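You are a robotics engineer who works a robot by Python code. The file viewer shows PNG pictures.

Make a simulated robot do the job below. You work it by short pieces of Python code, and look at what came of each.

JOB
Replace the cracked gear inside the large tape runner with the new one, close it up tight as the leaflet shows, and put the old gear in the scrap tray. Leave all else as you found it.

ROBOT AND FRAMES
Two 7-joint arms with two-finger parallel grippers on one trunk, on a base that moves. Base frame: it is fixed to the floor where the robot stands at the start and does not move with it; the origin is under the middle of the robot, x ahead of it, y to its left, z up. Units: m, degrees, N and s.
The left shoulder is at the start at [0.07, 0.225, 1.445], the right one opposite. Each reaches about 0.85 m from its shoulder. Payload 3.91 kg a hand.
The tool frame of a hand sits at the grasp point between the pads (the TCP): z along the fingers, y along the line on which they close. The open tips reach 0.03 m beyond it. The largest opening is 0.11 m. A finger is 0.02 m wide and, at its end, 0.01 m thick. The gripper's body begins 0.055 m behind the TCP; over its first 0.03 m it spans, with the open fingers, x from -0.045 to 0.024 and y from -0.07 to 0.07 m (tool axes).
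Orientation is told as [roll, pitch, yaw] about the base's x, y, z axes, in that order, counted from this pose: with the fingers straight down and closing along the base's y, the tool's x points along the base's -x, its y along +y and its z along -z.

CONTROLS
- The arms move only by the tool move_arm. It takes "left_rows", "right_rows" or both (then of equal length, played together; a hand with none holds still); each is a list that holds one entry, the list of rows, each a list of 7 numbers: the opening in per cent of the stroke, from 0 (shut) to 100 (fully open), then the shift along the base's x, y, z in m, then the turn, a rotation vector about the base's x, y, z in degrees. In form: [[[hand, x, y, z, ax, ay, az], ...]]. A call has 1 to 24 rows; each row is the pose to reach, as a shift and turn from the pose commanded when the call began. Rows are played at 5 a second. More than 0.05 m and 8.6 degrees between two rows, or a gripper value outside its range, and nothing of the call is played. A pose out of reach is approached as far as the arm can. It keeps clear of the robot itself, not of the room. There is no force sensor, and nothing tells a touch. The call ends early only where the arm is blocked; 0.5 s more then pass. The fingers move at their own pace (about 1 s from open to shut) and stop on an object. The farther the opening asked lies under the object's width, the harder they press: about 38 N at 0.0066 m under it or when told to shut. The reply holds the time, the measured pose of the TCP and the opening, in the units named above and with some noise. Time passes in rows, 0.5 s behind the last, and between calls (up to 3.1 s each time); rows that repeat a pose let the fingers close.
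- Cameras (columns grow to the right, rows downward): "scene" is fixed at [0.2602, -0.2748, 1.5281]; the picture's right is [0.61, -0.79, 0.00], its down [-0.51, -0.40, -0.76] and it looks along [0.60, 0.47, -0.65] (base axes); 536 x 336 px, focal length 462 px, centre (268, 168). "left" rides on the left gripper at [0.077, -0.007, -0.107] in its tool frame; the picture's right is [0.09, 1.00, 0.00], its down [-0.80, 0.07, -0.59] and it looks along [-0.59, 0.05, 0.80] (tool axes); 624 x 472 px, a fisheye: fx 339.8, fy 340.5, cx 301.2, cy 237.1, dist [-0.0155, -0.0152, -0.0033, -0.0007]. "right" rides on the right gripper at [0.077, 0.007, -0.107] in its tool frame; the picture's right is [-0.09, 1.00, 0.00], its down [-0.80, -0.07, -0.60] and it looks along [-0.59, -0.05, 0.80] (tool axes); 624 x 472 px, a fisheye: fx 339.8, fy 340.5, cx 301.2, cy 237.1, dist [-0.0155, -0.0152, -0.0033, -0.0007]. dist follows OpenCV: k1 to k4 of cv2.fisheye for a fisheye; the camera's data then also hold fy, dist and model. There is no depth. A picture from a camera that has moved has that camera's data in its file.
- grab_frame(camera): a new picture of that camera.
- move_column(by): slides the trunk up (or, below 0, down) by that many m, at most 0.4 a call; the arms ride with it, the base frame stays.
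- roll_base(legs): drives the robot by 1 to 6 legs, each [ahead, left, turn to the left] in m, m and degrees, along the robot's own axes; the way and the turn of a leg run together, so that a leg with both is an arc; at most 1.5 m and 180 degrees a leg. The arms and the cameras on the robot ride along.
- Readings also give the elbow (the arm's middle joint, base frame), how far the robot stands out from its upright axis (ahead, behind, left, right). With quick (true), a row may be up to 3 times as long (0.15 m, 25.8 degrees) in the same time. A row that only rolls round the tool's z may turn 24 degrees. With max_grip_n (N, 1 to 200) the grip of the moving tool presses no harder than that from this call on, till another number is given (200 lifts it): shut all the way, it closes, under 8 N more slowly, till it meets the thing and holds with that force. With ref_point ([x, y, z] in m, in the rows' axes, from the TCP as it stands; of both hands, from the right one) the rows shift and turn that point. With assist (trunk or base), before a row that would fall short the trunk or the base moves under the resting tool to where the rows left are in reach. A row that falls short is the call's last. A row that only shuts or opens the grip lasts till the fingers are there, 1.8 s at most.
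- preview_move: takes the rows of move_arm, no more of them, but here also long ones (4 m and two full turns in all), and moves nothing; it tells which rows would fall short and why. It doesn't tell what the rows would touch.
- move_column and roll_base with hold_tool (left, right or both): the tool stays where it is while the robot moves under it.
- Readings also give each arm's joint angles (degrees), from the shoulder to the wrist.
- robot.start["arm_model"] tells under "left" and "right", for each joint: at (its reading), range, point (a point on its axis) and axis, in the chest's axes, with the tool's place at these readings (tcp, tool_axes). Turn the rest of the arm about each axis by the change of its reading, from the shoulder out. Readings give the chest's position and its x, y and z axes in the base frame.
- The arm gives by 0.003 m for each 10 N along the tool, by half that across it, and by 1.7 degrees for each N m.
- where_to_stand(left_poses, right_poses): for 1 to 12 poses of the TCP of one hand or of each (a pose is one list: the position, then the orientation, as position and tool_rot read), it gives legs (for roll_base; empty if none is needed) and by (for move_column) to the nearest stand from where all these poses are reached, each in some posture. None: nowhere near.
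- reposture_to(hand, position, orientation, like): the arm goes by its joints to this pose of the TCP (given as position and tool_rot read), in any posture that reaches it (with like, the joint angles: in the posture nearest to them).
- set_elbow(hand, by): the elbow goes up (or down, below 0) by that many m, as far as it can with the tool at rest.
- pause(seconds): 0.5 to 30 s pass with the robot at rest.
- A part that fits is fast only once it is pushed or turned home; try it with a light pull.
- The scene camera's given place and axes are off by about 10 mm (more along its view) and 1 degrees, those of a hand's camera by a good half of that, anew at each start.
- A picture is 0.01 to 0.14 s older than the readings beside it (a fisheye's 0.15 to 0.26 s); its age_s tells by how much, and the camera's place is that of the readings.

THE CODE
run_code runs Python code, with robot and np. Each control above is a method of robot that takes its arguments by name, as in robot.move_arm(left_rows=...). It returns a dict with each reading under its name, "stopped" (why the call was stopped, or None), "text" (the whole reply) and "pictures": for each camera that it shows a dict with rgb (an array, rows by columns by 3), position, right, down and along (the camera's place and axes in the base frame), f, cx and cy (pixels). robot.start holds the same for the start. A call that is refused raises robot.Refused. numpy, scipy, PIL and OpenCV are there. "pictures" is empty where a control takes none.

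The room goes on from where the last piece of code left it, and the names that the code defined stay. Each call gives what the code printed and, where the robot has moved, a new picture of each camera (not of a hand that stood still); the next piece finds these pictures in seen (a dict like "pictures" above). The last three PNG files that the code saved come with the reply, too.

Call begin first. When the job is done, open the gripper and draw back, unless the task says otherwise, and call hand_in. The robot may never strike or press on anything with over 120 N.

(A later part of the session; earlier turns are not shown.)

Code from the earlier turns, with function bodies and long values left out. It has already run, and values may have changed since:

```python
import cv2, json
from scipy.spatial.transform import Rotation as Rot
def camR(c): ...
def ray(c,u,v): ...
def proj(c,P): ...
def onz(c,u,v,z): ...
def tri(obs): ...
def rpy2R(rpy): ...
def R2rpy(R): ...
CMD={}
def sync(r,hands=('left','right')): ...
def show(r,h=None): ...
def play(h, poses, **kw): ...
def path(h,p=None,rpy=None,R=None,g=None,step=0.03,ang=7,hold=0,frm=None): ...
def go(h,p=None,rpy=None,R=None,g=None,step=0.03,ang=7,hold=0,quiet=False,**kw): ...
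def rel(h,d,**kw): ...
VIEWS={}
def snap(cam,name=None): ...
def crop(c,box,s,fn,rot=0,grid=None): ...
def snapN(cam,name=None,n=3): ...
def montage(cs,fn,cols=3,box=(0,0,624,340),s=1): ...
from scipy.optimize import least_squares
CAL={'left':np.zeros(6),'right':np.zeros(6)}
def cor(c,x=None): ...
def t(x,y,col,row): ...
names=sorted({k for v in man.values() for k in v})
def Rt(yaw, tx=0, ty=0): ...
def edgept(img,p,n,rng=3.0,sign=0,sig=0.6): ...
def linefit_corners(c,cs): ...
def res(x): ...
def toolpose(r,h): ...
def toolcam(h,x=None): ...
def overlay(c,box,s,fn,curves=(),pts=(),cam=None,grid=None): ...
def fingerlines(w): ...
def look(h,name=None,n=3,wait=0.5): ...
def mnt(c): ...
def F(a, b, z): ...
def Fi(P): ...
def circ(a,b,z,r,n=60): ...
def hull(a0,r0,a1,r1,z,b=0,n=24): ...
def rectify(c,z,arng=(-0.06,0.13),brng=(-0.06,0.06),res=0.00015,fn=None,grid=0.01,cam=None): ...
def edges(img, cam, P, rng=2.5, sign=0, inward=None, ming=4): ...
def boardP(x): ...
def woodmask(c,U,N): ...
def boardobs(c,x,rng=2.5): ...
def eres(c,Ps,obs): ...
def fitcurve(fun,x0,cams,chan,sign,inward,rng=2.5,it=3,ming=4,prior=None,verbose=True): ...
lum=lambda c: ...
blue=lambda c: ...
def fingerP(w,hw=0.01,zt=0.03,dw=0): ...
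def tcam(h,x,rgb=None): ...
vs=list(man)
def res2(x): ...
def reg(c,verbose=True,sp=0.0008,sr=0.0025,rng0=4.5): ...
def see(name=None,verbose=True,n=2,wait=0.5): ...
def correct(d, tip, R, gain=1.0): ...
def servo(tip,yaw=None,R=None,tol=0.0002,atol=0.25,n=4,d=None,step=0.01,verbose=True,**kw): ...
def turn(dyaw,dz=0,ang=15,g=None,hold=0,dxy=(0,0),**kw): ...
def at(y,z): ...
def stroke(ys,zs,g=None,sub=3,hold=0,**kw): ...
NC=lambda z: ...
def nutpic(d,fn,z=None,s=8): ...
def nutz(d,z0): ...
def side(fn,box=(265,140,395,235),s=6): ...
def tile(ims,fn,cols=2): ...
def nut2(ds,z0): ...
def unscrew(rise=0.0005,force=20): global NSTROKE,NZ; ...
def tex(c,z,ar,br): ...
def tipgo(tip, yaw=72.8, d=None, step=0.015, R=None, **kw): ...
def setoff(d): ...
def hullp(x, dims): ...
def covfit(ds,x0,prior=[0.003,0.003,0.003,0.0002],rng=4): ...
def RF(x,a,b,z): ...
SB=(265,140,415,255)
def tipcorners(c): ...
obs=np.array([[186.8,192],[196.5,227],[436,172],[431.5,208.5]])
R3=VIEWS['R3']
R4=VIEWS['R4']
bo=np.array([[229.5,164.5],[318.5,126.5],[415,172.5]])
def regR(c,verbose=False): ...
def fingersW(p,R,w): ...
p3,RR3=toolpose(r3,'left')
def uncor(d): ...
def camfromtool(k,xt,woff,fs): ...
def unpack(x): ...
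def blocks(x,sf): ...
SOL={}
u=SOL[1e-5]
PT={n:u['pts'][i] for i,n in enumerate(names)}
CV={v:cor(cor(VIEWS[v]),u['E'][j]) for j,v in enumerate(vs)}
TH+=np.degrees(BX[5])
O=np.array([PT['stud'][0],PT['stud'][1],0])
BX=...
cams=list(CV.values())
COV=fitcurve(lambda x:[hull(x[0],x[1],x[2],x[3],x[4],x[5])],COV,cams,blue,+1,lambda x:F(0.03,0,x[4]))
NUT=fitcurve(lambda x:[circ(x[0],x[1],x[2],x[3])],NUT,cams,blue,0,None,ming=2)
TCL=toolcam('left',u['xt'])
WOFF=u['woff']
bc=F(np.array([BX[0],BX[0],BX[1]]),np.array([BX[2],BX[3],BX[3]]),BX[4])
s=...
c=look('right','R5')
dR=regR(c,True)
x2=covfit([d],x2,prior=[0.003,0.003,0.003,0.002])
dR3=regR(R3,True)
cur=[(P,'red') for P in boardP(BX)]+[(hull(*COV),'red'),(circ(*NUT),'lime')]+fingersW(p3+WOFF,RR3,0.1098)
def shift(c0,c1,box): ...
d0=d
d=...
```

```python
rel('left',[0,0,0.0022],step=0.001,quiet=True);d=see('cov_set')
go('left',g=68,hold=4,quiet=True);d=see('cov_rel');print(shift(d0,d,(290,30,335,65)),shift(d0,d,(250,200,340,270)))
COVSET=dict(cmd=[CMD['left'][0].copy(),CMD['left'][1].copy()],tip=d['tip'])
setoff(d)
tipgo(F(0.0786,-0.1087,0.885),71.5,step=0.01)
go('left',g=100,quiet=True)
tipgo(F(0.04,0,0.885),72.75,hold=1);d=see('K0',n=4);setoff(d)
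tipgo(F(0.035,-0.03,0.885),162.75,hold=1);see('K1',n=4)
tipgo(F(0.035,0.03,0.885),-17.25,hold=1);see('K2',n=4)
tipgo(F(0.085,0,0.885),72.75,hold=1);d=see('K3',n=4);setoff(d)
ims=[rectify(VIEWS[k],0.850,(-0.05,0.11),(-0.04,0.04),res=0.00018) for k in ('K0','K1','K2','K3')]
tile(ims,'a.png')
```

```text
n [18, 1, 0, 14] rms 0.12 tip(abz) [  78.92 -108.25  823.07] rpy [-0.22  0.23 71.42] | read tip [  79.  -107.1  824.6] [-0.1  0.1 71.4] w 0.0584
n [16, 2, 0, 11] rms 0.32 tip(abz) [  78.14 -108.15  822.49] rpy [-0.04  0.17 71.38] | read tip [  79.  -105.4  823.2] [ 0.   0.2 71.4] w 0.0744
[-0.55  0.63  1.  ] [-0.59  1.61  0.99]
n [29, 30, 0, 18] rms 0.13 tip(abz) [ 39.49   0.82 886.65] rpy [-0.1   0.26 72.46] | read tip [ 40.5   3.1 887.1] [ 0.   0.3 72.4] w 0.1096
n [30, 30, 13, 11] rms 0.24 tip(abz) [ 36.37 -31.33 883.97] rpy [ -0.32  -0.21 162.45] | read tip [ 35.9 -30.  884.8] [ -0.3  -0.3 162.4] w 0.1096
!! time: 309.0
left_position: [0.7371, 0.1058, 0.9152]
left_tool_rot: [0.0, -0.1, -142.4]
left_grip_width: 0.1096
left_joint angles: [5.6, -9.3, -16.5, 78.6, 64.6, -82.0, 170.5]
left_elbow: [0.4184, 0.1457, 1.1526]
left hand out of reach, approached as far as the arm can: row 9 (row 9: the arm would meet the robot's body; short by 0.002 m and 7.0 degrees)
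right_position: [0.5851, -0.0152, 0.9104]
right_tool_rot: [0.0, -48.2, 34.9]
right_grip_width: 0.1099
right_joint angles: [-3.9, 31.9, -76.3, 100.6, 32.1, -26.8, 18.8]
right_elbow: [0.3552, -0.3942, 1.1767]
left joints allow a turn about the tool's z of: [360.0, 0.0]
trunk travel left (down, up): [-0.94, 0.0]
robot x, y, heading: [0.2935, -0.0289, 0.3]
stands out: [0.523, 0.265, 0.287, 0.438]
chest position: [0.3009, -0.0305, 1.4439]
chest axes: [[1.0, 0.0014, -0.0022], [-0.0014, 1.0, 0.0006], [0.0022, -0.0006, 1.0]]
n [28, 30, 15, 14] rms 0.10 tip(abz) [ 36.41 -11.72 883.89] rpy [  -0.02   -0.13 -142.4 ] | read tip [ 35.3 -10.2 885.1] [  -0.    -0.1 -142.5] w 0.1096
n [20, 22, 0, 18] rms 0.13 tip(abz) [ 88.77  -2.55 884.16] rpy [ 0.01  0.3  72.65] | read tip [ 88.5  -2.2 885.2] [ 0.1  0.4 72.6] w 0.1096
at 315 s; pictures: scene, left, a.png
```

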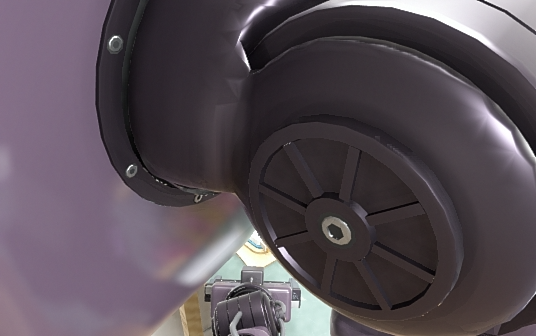

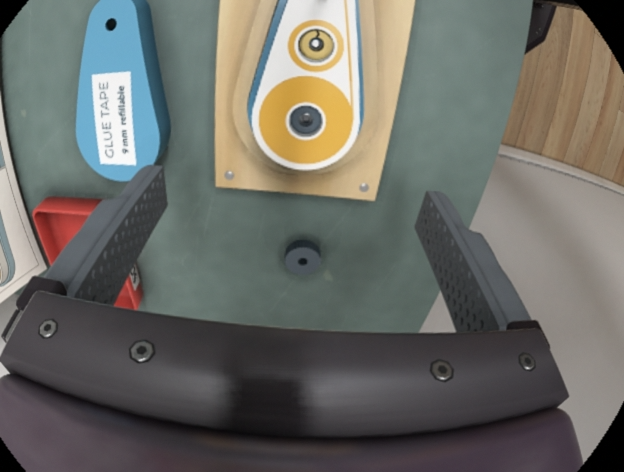

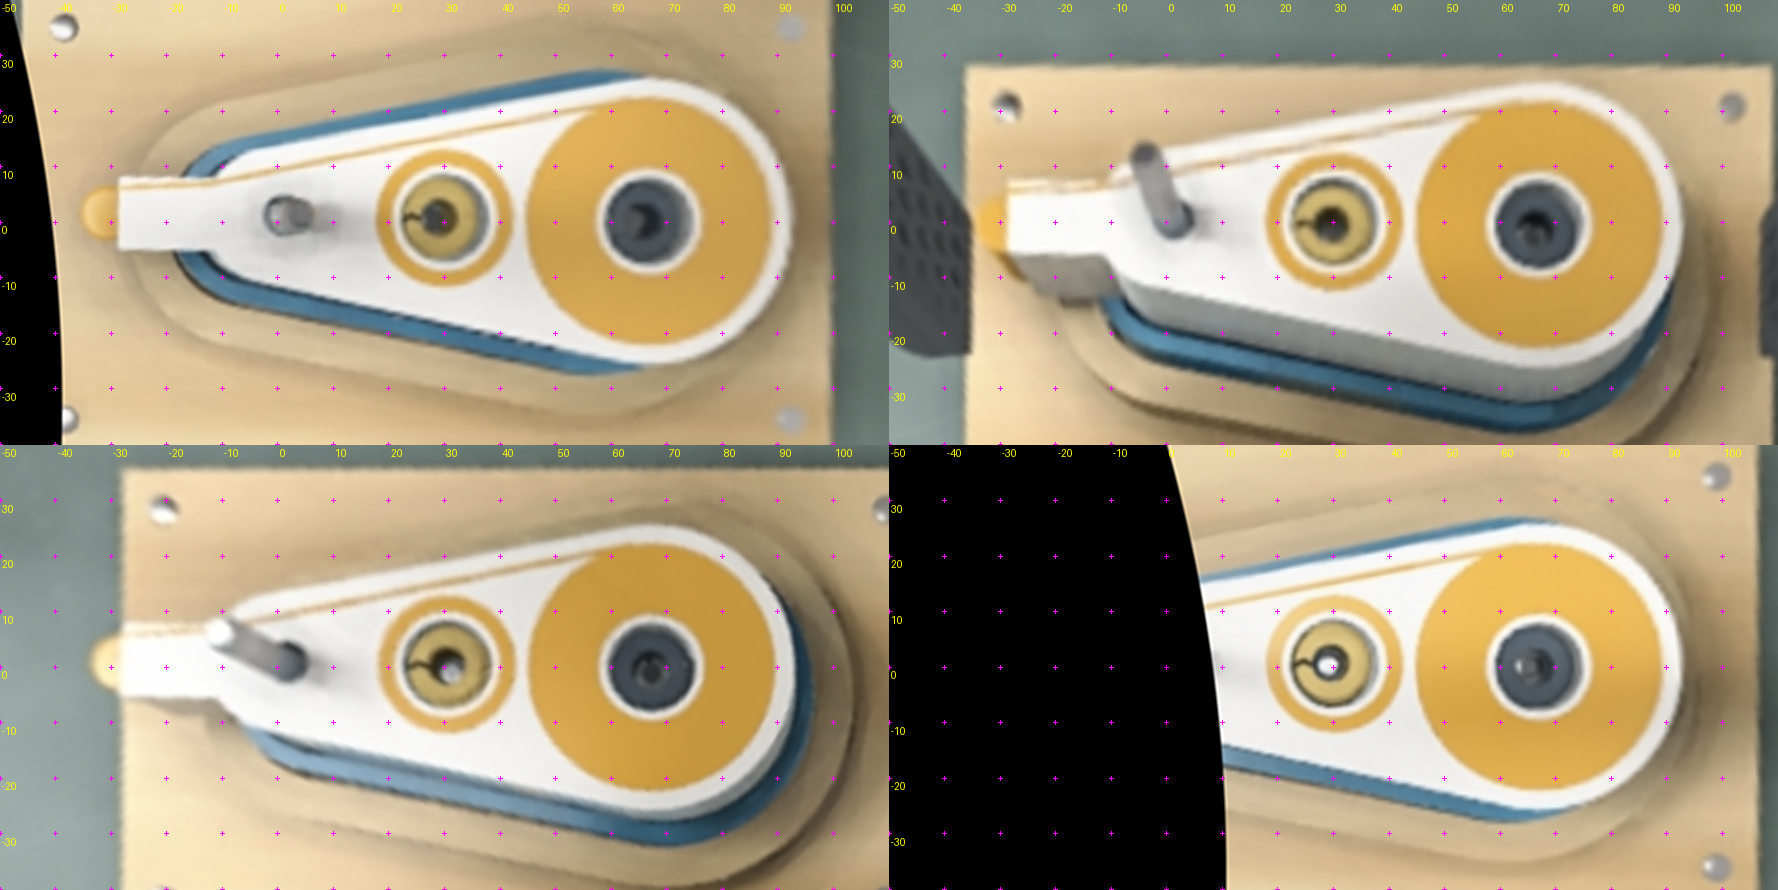

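```python
KV=[VIEWS[k] for k in ('K0','K1','K2','K3')]
cb=fitcurve(lambda x:[circ(*x)],[0.0667,0.0002,0.850,0.022],KV,blue,-1,lambda x:F(*x[:3]))
cs=fitcurve(lambda x:[circ(*x)],[0.030,0.001,0.850,0.0122],KV,blue,-1,lambda x:F(*x[:3]))
hb=fitcurve(lambda x:[circ(*x)],[0.0667,0.0002,0.850,0.008],KV,blue,-1,lambda x:F(*x[:3]),rng=1.5)
hs=fitcurve(lambda x:[circ(*x)],[0.030,0.001,0.850,0.008],KV,blue,-1,lambda x:F(*x[:3]),rng=1.5)
hh=fitcurve(lambda x:[circ(*x)],[0.001,0.0013,0.850,0.0036],KV[:3],blue,-1,lambda x:F(*x[:3]),rng=2)
st=tri([(VIEWS['K0'],*proj(VIEWS['K0'],F(0.0043,0.0011,0.85))),(VIEWS['K1'],*proj(VIEWS['K1'],F(-0.0038,0.0122,0.85))),(VIEWS['K2'],*proj(VIEWS['K2'],F(-0.0105,0.0063,0.85)))]);print('stud',Fi(st[0])*1000,st[1])
DBIG=np.hypot(cb[0]-hh[0],cb[1]-hh[1]);DSM=np.hypot(cs[0]-hh[0],cs[1]-hh[1]);print(DBIG,DSM,np.degrees(np.arctan2(cb[1]-cs[1],cb[0]-cs[0])),np.degrees(np.arctan2(cb[1]-hh[1],cb[0]-hh[0])))
```

```text
fit [ 67.1141   0.1883 849.3412  22.3451] n 242 med 0.1230676909978867
fit [ 30.1604   0.7639 849.3025  12.3638] n 244 med 0.1241239002888641
fit [ 67.0894   0.1847 849.1743   7.8041] n 244 med 0.12577831858850952
fit [ 30.1006   0.7745 849.2427   7.885 ] n 244 med 0.12601123157524297
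fit [  1.101    1.2185 849.1938   3.738 ] n 148 med 0.12968437660574925
stud [  0.7259   0.5617 866.2828] [array([-0.4, -0.4]), array([-0.1,  0.3]), array([-0.1, -0.2])]
0.06602108259619006 0.029062912630788192 -0.8924879578583395 -0.8941338992294955
at 315 s; pictures: none, as the robot has not moved
```

```python
def body(x,P):
    # x: a,b,turn/10,z,(pitch/10,roll/10) ; P in part coordinates (a,b,dz)
    P=np.asarray(P,float);rv=[x[5]*10 if len(x)>5 else 0,-x[4]*10 if len(x)>4 else 0,0]
    Q=P@Rot.from_rotvec(rv).as_matrix().T@Rot.from_rotvec([0,0,x[2]*10]).as_matrix().T
    return F(Q[...,0]+x[0],Q[...,1]+x[1],Q[...,2]+x[3])
def cpart(a,r,n=48,dz=0):
    ph=np.linspace(0,2*np.pi,n+1);return np.c_[a+r*np.cos(ph),r*np.sin(ph),np.full(n+1,dz)]
CART=[(0.066,0.02235),(0.029,0.01236)]
def cartfit(ds,x0,prior,rng=4,quiet=False):
    x=np.array(x0,float);xi=x.copy()
    for k in range(3):
        obs=[[edges(blue(c),c,body(x,cpart(a,r)),rng if k==0 else 2,-1,body(x,[a,0,0]),10) for a,r in CART] for c in ds]
        s=least_squares(lambda x:np.concatenate([eres(c,[body(x,cpart(a,r)) for a,r in CART],o)/0.3 for c,o in zip(ds,obs)]+[(x-xi)/np.array(prior)]),x,x_scale=0.001,loss='soft_l1');x=s.x
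    if not quiet: print('cart a,b,z',np.round(x[[0,1,3]]*1000,2),'turn/tilt',np.round(np.degrees(np.r_[x[2],x[4:]]*10),2),'n',len(s.fun),'med %.2f'%(np.median(np.abs(s.fun))*0.3))
    return x
xk=cartfit(KV,[0.0011,0.0012,-0.00156,0.8493],[0.003,0.003,0.003,0.002])
yawk=TH+np.degrees(xk[2]*10)
go('left',g=66,quiet=True)
tipgo(body(xk,[0.061,0,0.012]),yawk,step=0.008,hold=1);d=see();setoff(d)
tipgo(body(xk,[0.061,0,-0.0097]),yawk,step=0.004,hold=1);d=see('cart1');setoff(d)
print('target',Fi(body(xk,[0.061,0,-0.0097]))*1000,yawk)
xk1=cartfit([d],xk,[0.003,0.003,0.003,0.002])
side('a.png',SB,6)
```

```text
cart a,b,z [  1.14   1.21 849.32] turn/tilt [-0.88] n 395 med 0.12
n [17, 20, 0, 18] rms 0.14 tip(abz) [ 62.21   0.06 861.18] rpy [-0.25 -0.05 71.88] | read tip [ 61.1   0.8 861.8] [ 0.   0.1 71.8] w 0.0726
n [15, 18, 0, 18] rms 0.15 tip(abz) [ 61.91  -0.34 839.52] rpy [-0.07 -0.08 71.89] | read tip [ 62.2   1.5 839.8] [ 0.   0.1 71.8] w 0.0726
target [ 62.1326   0.2757 839.6189] 71.87500301700163
cart a,b,z [  1.02   1.21 849.5 ] turn/tilt [-0.9] n 101 med 0.12
at 321 s; pictures: scene, left, a.png
```

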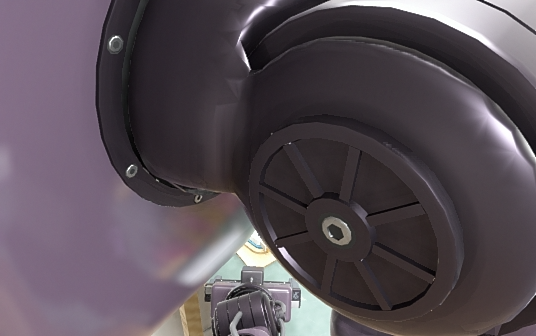

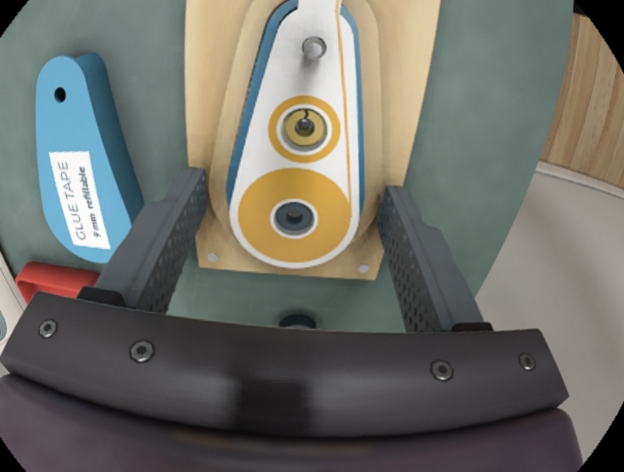

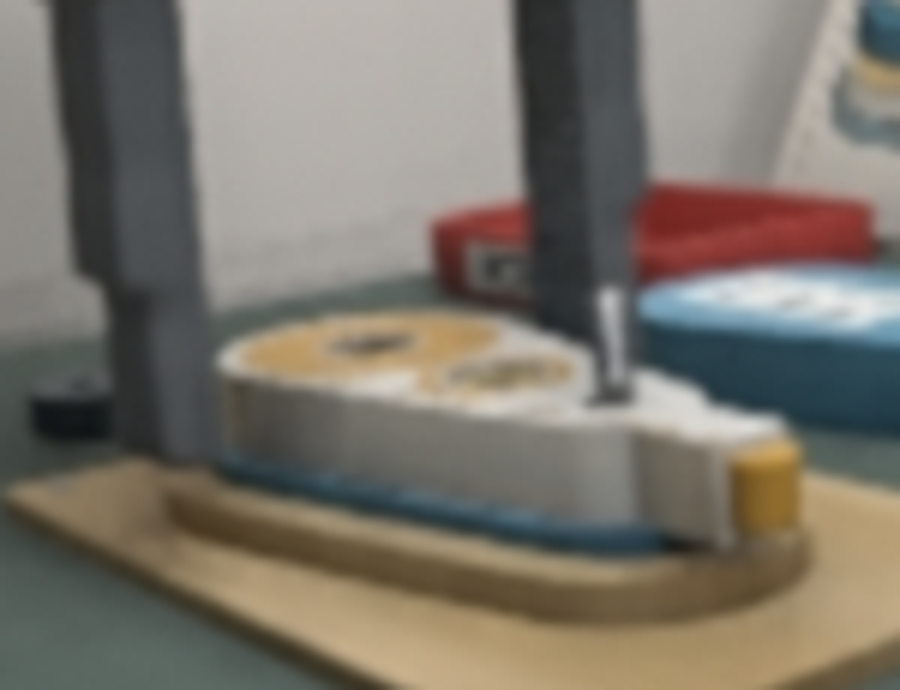

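```python
tipgo(F(0.062,0.0001,0.8398),yawk,hold=1);d=see()
go('left',g=0,hold=5,max_grip_n=15,quiet=True);d=see('cart_grip');xk2=cartfit([d],xk1,[0.003,0.003,0.003,0.002])
tip0=d['tip'].copy();ims=[];ims2=[]
for dz in (0.003,0.007):
    p=CMD['left'][0].copy();rel('left',[0,0,dz if dz==0.003 else 0.004],step=0.001,quiet=True);d=see('cart_up%d'%round(dz*1000))
    cartfit([d],xk2+[0,0,0,dz],[0.003,0.003,0.003,0.002])
    ims.append(side(None,SB,5));ims2.append(crop(d,(220,20,390,260),3,None))
tile(ims+ims2,'a.png')
```

```text
n [16, 19, 0, 18] rms 0.13 tip(abz) [ 62.07   0.2  839.85] rpy [-0.06  0.02 71.92] | read tip [ 62.3   0.9 842.9] [ 0.   0.1 71.8] w 0.0726
n [17, 18, 0, 17] rms 0.13 tip(abz) [ 61.32   0.49 839.66] rpy [-0.03  0.17 71.9 ] | read tip [ 62.    1.2 842.7] [ 0.1  0.2 71.9] w 0.0504
cart a,b,z [  1.22   1.18 849.86] turn/tilt [-0.7] n 102 med 0.12
n [17, 18, 0, 15] rms 0.15 tip(abz) [ 61.52   0.21 842.46] rpy [-0.03  0.22 71.88] | read tip [ 62.5   1.8 843.6] [ 0.1  0.2 71.9] w 0.0504
cart a,b,z [  1.43   0.94 852.64] turn/tilt [-0.73] n 102 med 0.12
n [17, 18, 0, 10] rms 0.12 tip(abz) [ 62.08   0.8  846.7 ] rpy [ 0.01  0.25 71.95] | read tip [ 63.3   0.7 846.7] [ 0.   0.2 71.9] w 0.0504
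cart a,b,z [  2.01   1.44 856.85] turn/tilt [-0.66] n 102 med 0.12
at 329 s; pictures: scene, left, a.png
```

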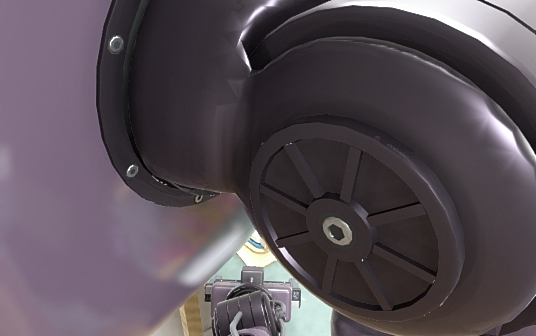

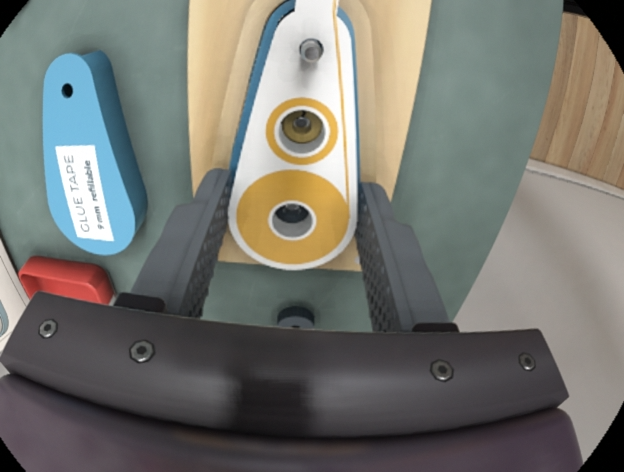

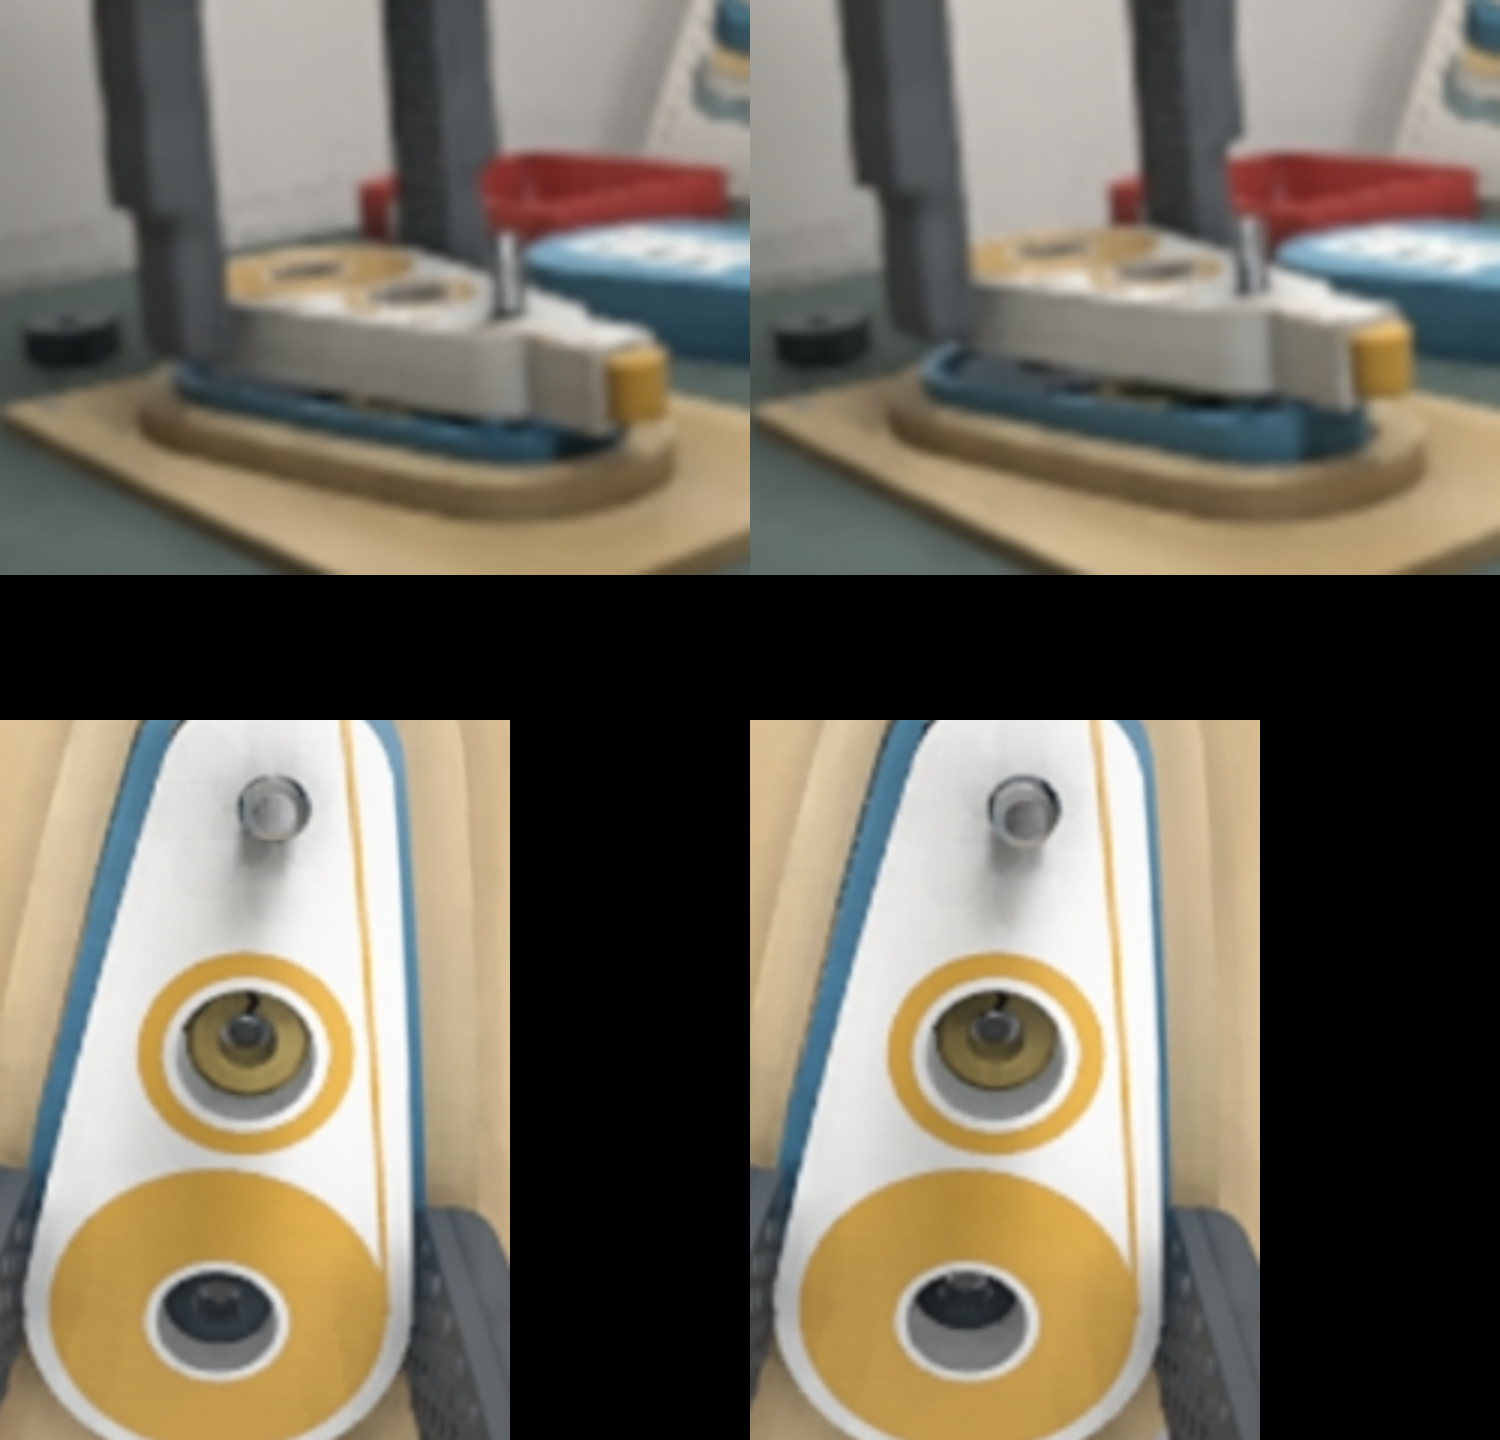

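```python
def dF(a,b,z=0): return F(a,b,z)-F(0,0,0)
rel('left',dF(-0.0011,-0.0006,-0.0035),step=0.001,quiet=True,hold=1);d=see()
xk3=cartfit([d],xk2+[0,0,0,0.0035],[0.003,0.003,0.003,0.002])
tile([side(None,SB,5),crop(d,(220,20,390,260),3,None)],'a.png')
```

```text
n [18, 18, 0, 14] rms 0.12 tip(abz) [ 61.14   0.25 843.18] rpy [ 0.02  0.14 71.9 ] | read tip [ 61.    1.8 845. ] [ 0.2  0.  71.7] w 0.0504
cart a,b,z [  1.02   0.92 853.39] turn/tilt [-0.68] n 102 med 0.12
at 331 s; pictures: scene, left, a.png
```

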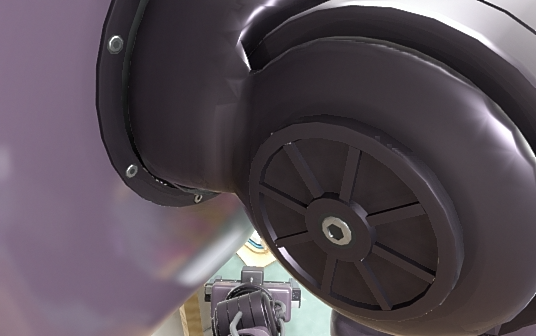

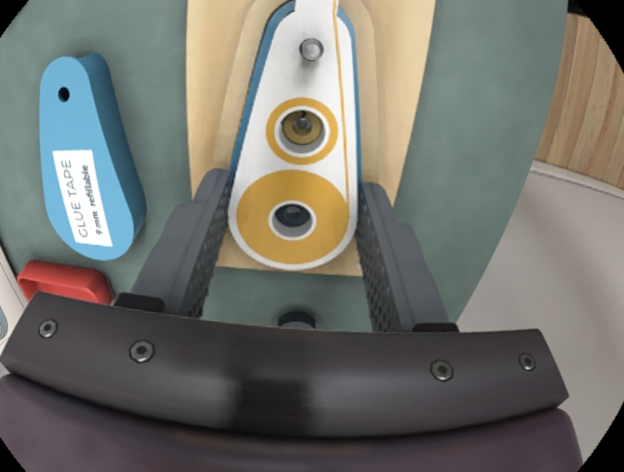

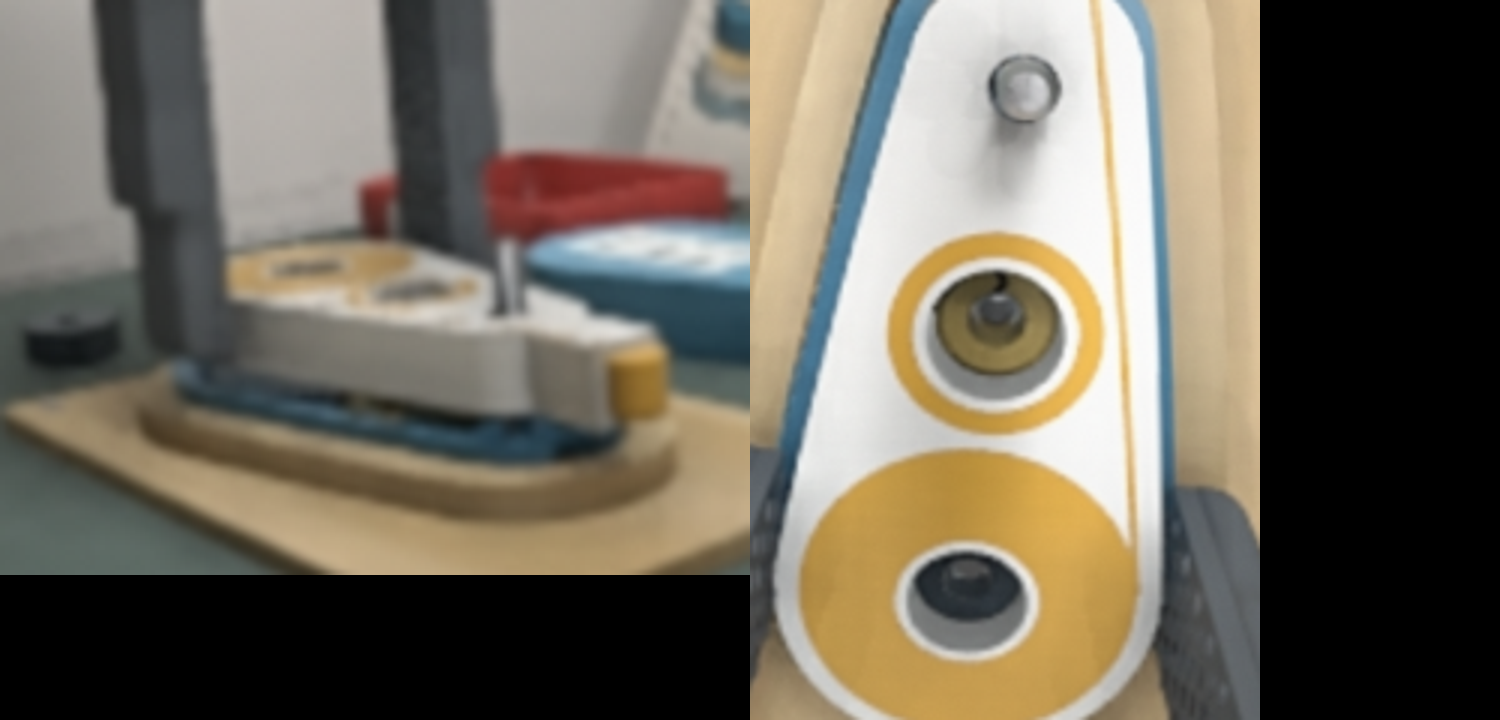

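```python
def steer(x,ta,tb,dz,gain=0.6,step=0.001):
    rel('left',dF(gain*(ta-x[0]),gain*(tb-x[1]),dz),step=step,quiet=True)
ims=[];x=xk3
for i in range(4):
    steer(x,0.0003,0.0005,0.001 if i==0 else 0.002);d=see(verbose=False)
    x=cartfit([d],x+[0,0,0,0.0015],[0.003,0.003,0.003,0.002])
    ims.append(side(None,SB,5))
tile(ims,'a.png')
```

```text
cart a,b,z [  0.1    0.72 854.65] turn/tilt [-0.78] n 102 med 0.13
cart a,b,z [  0.03   0.46 856.84] turn/tilt [-0.73] n 102 med 0.12
cart a,b,z [  0.33   0.03 859.24] turn/tilt [-0.71] n 102 med 0.13
cart a,b,z [  0.93   0.55 860.74] turn/tilt [-0.72] n 102 med 0.13
at 336 s; pictures: scene, left, a.png
```

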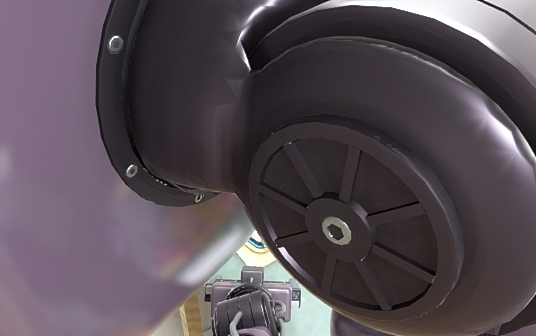

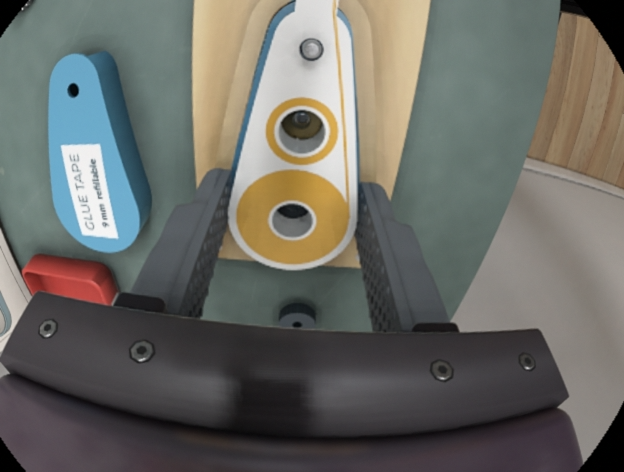

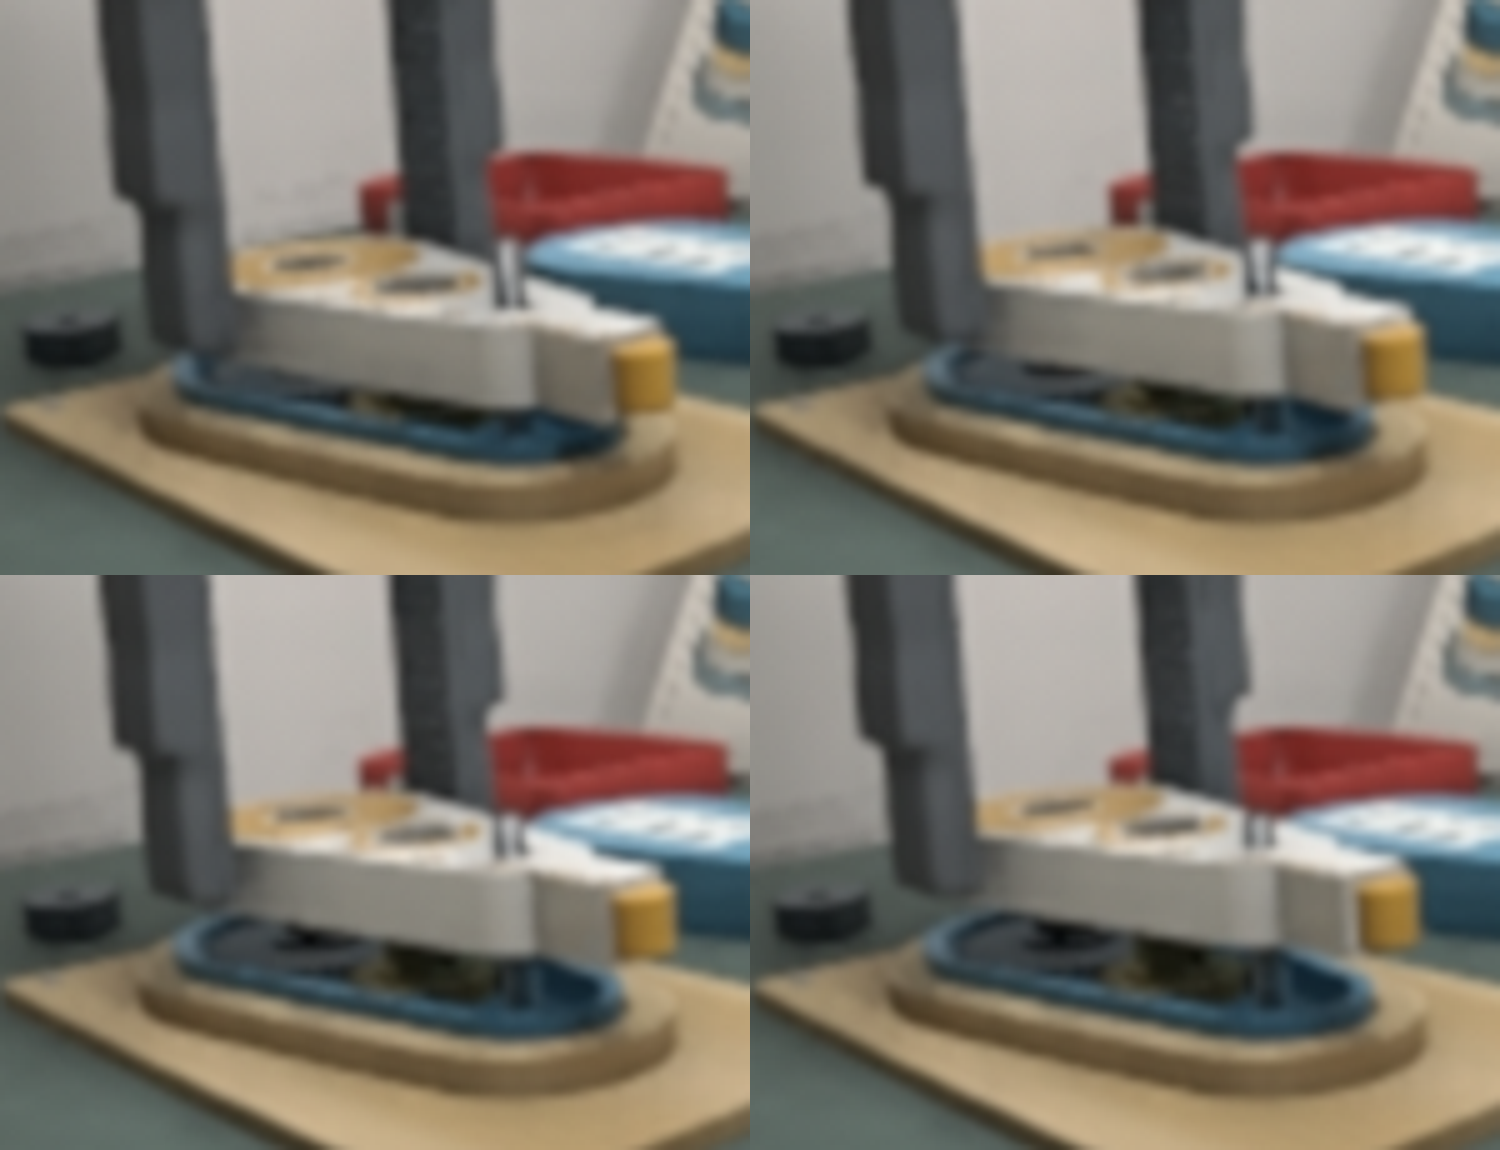

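```python
ims=[]
for i in range(8):
    steer(x,0.0002,0.0004,0.0025,gain=0.5);d=see('cart_l%d'%i,verbose=False)
    x=cartfit([d],x+[0,0,0,0.0025],[0.003,0.003,0.003,0.002])
    if i%2: ims.append(side(None,SB,5))
tile(ims,'a.png')
```

```text
cart a,b,z [  1.28   1.29 863.27] turn/tilt [-0.72] n 102 med 0.12
cart a,b,z [ -0.36   0.44 865.12] turn/tilt [-0.72] n 102 med 0.12
cart a,b,z [  0.45   0.47 868.24] turn/tilt [-0.72] n 102 med 0.13
cart a,b,z [  0.67   0.1  870.24] turn/tilt [-0.73] n 102 med 0.11
cart a,b,z [  0.35   0.36 873.57] turn/tilt [-0.73] n 102 med 0.12
cart a,b,z [  0.68  -0.03 875.69] turn/tilt [-0.75] n 102 med 0.12
cart a,b,z [ -0.15   0.29 878.26] turn/tilt [-0.71] n 102 med 0.11
cart a,b,z [  0.3    0.71 880.97] turn/tilt [-0.71] n 102 med 0.12
at 347 s; pictures: scene, left, a.png
```

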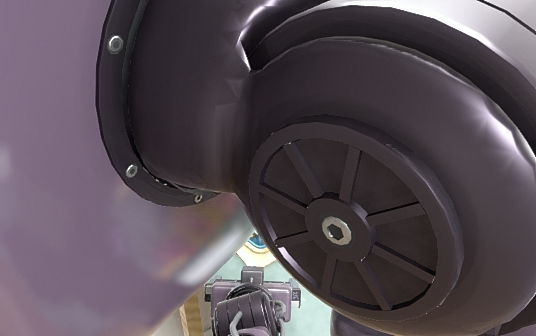

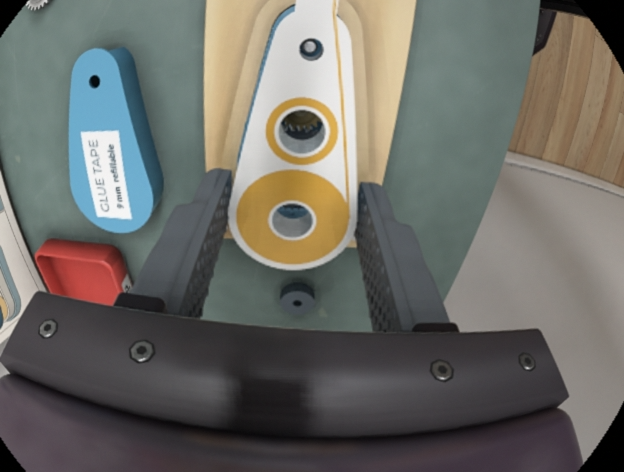

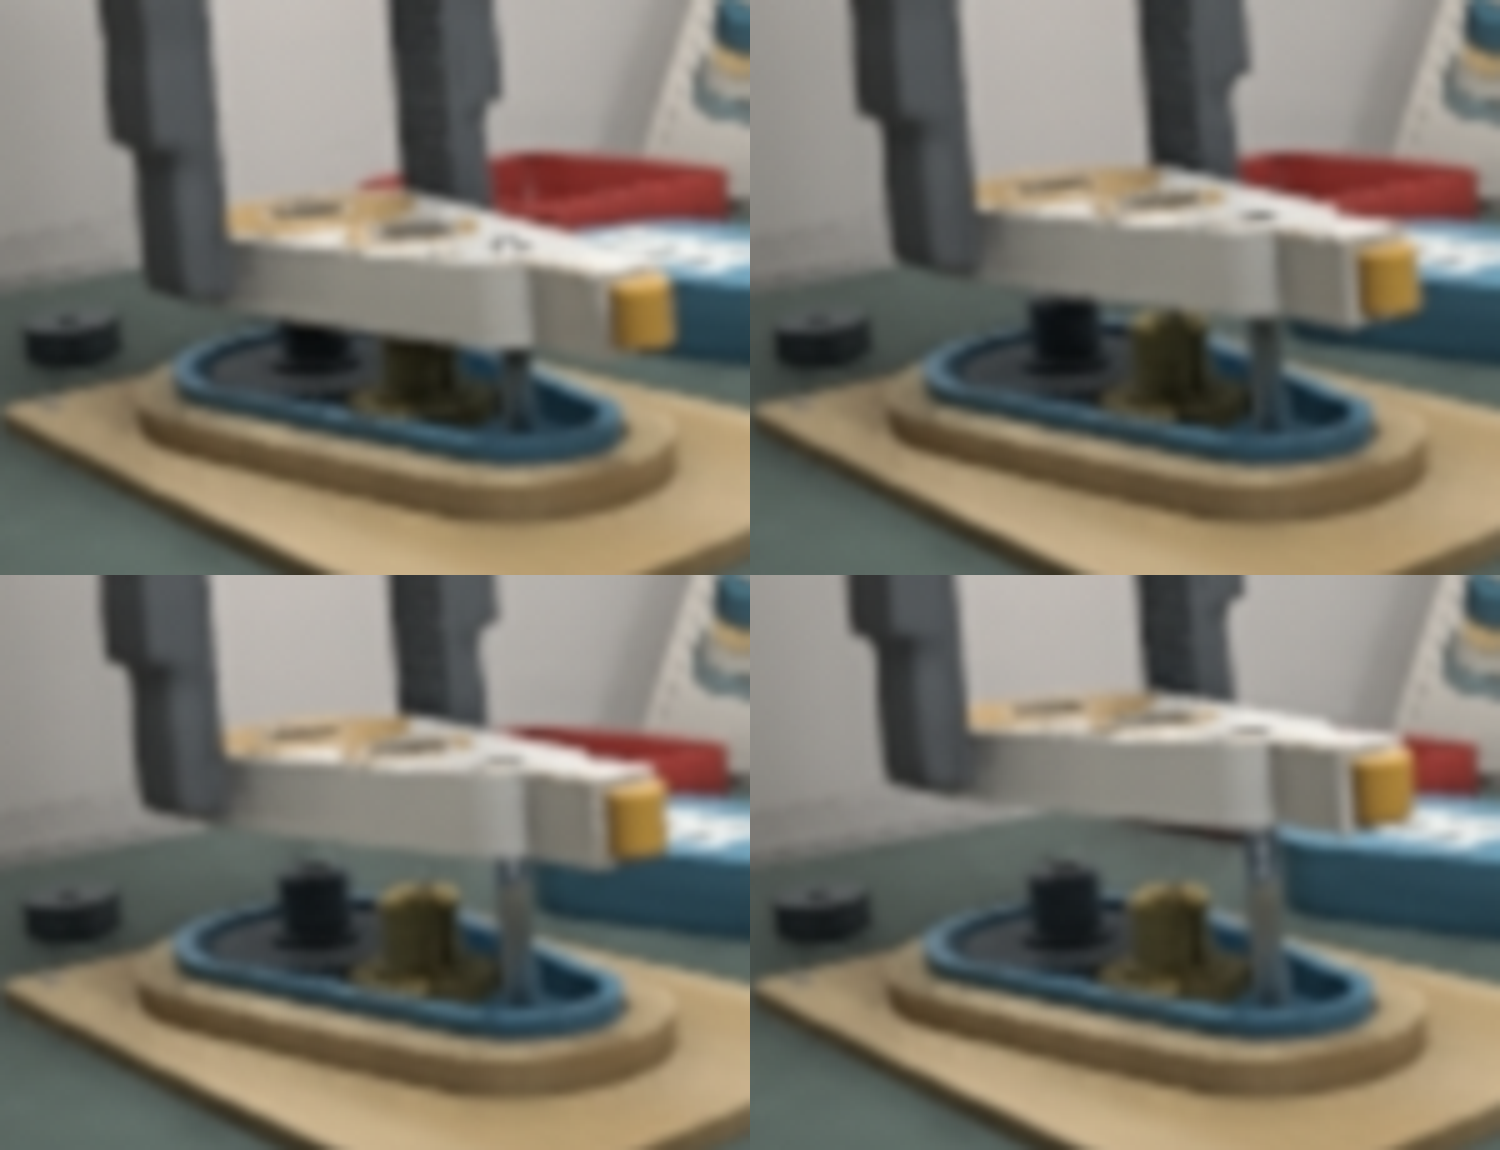

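```python
rel('left',[0,0,0.004],step=0.002,quiet=True);rel('left',[0,0,0.012],step=0.004,quiet=True);d=see('cart_free');setoff(d)
tipgo(F(-0.104,-0.075,0.888),yawk,step=0.015)
tipgo(F(-0.104,-0.075,0.829),yawk,step=0.008,hold=1);d=see();setoff(d);d0=d
c=snapN('right');crop(c,(0,60,624,320),2.5,'a.png',rot=180)
```

```text
n [18, 21, 0, 0] rms 0.10 tip(abz) [ 59.86  -0.91 886.97] rpy [ 0.02  0.11 71.86] | read tip [ 60.5   0.1 887.8] [ 0.2  0.  71.7] w 0.0504
n [6, 6, 0, 0] rms 0.18 tip(abz) [-104.34  -74.2   828.75] rpy [-0.35  0.17 71.95] | read tip [-104.6  -72.9  830. ] [-0.2  0.1 71.8] w 0.0504
at 356 s; pictures: scene, left, a.png
```

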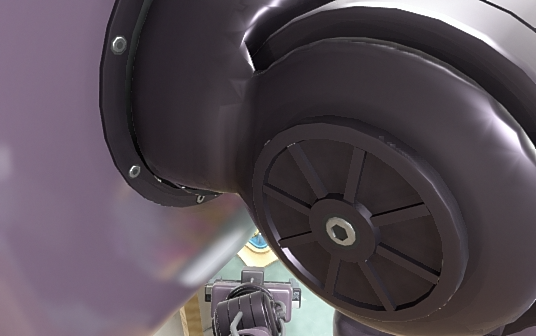

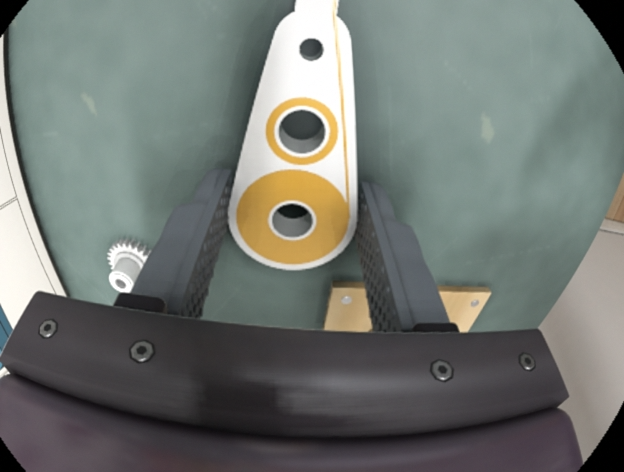

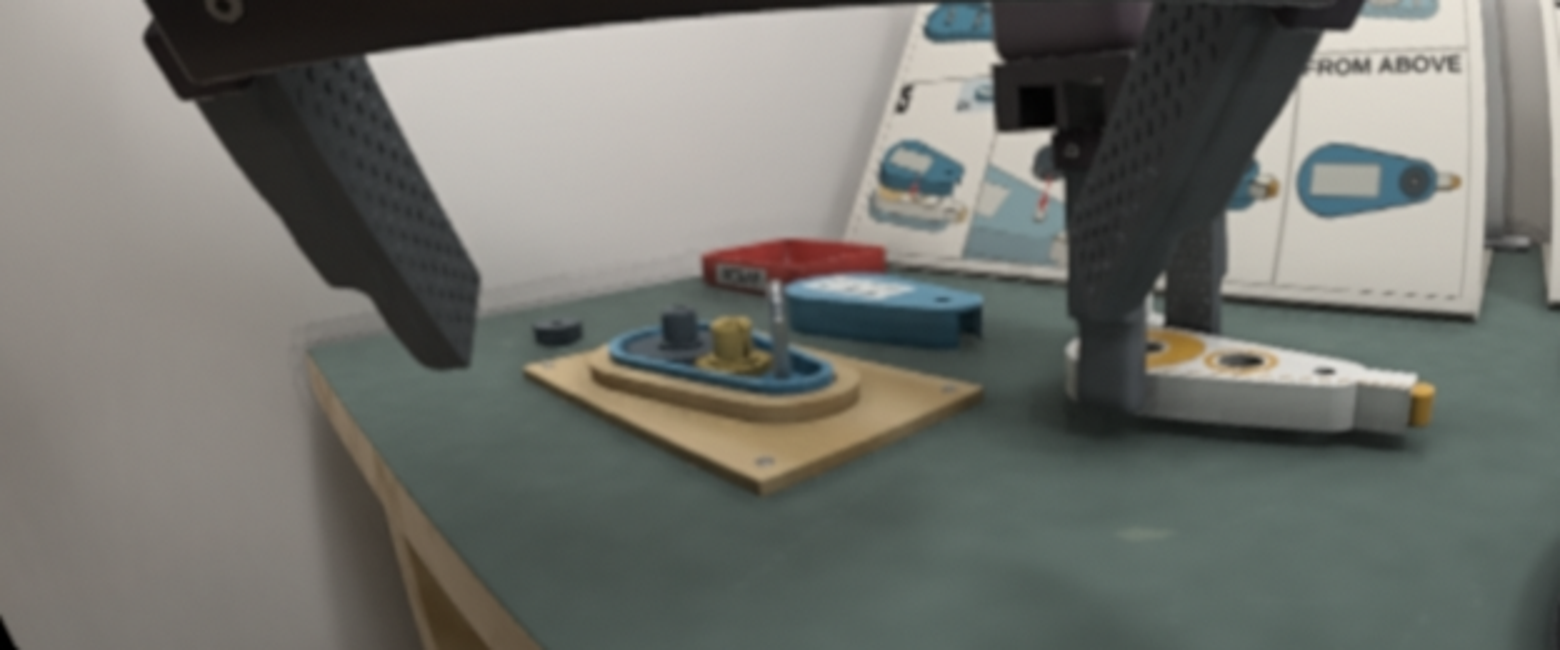

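```python
dp=d
for dz in (0.004,0.002,0.001,0.001,0.001,0.001):
    rel('left',[0,0,-dz],step=0.001,quiet=True);d=see()
    s1=shift(dp,d,(105,230,140,290));s2=shift(dp,d,(455,275,500,315));print(dz,s1,s2,shift(d0,d,(290,30,335,65)));dp=d
    if (s2[0]-s1[0])/(dz*1000)<0.8: break
```

```text
n [5, 5, 0, 0] rms 0.16 tip(abz) [-105.    -75.06  824.98] rpy [-0.36  0.14 71.8 ] | read tip [-103.8  -73.7  826.3] [-0.2  0.2 71.8] w 0.0504
0.004 [-1.32  4.73  0.98] [3.38 4.54 0.98] [ 0.02 -0.03  1.  ]
n [5, 5, 0, 0] rms 0.10 tip(abz) [-103.24  -75.49  822.59] rpy [-0.31  0.27 71.96] | read tip [-103.4  -74.3  823. ] [-0.2  0.2 71.8] w 0.0504
0.002 [-1.65  3.35  0.98] [1.56 3.04 1.  ] [0.04 0.01 1.  ]
n [5, 5, 0, 0] rms 0.10 tip(abz) [-103.14  -75.45  822.54] rpy [-0.31  0.27 71.95] | read tip [-103.4  -74.3  823. ] [-0.2  0.2 71.8] w 0.0504
0.001 [ 0.   -0.02  1.  ] [ 0.04 -0.01  1.  ] [0.03 0.03 1.  ]
at 360 s; pictures: scene, left
```

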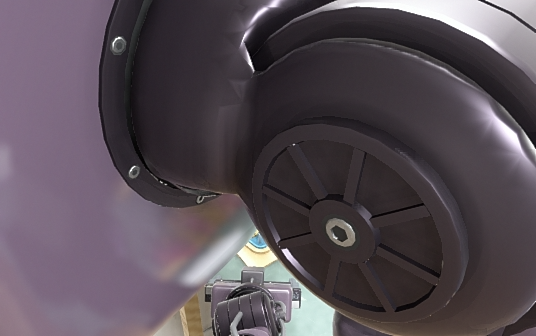

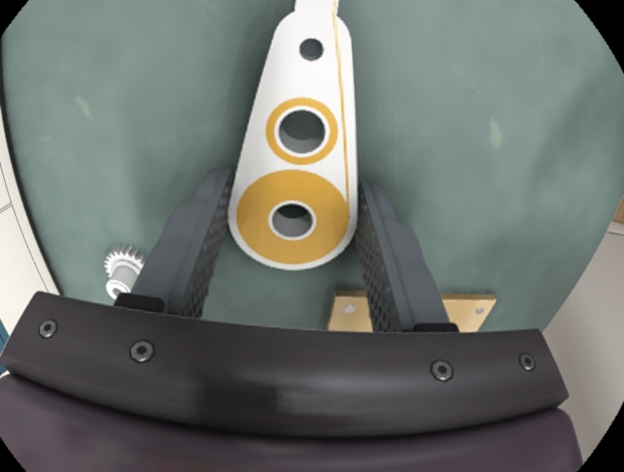

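```python
rel('left',[0,0,0.0008],quiet=True)
go('left',g=61,hold=4,quiet=True);d=see('cart_rel');print(shift(d0,d,(290,30,335,65)),shift(d0,d,(260,190,330,250)))
CARTSET=dict(cmd=[CMD['left'][0].copy(),CMD['left'][1].copy()],tip=d['tip'])
setoff(d)
tipgo(F(-0.103,-0.0755,0.885),yawk,step=0.01)
go('left',g=100,quiet=True)
tipgo(F(0.05,0,0.880),72.75,hold=1);d=see('M0',n=4);setoff(d)
tipgo(F(0.035,-0.015,0.880),162.75,hold=1);see('M1',n=4)
tipgo(F(0.035,0.0,0.880),72.75)
tipgo(F(0.035,0.015,0.880),-17.25,hold=1);see('M2',n=4)
tipgo(F(0.095,0,0.875),72.75,hold=1);d=see('M3',n=4);setoff(d)
ims=[rectify(VIEWS[k],0.848,(-0.025,0.105),(-0.04,0.04),res=0.00015) for k in ('M0','M1','M2','M3')]
tile(ims,'a.png')
```

```text
n [5, 3, 0, 0] rms 0.55 tip(abz) [-104.61  -75.88  822.31] rpy [-0.17  0.1  71.88] | read tip [-104.5  -74.   824.1] [-0.1  0.1 71.8] w 0.0675
[-0.8   0.04  1.  ] [-0.56 -0.32  0.98]
n [26, 29, 0, 18] rms 0.11 tip(abz) [ 51.64   1.16 879.34] rpy [ 0.07  0.16 72.77] | read tip [ 51.9   2.3 880.5] [ 0.1  0.1 72.7] w 0.1098
n [30, 30, 13, 10] rms 0.16 tip(abz) [ 34.86 -14.64 880.89] rpy [  0.     0.03 162.49] | read tip [ 34.7 -12.4 881.7] [  0.    0.  162.4] w 0.1098
n [30, 30, 11, 11] rms 0.15 tip(abz) [ 34.38  15.57 880.37] rpy [ -0.19   0.22 -17.41] | read tip [ 33.7  15.9 881.1] [ -0.1   0.2 -17.4] w 0.1098
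n [18, 21, 0, 18] rms 0.11 tip(abz) [ 94.58  -0.55 875.98] rpy [ 0.03  0.22 72.59] | read tip [ 95.7  -0.1 877.6] [ 0.1  0.2 72.4] w 0.1098
at 383 s; pictures: scene, left, a.png
```

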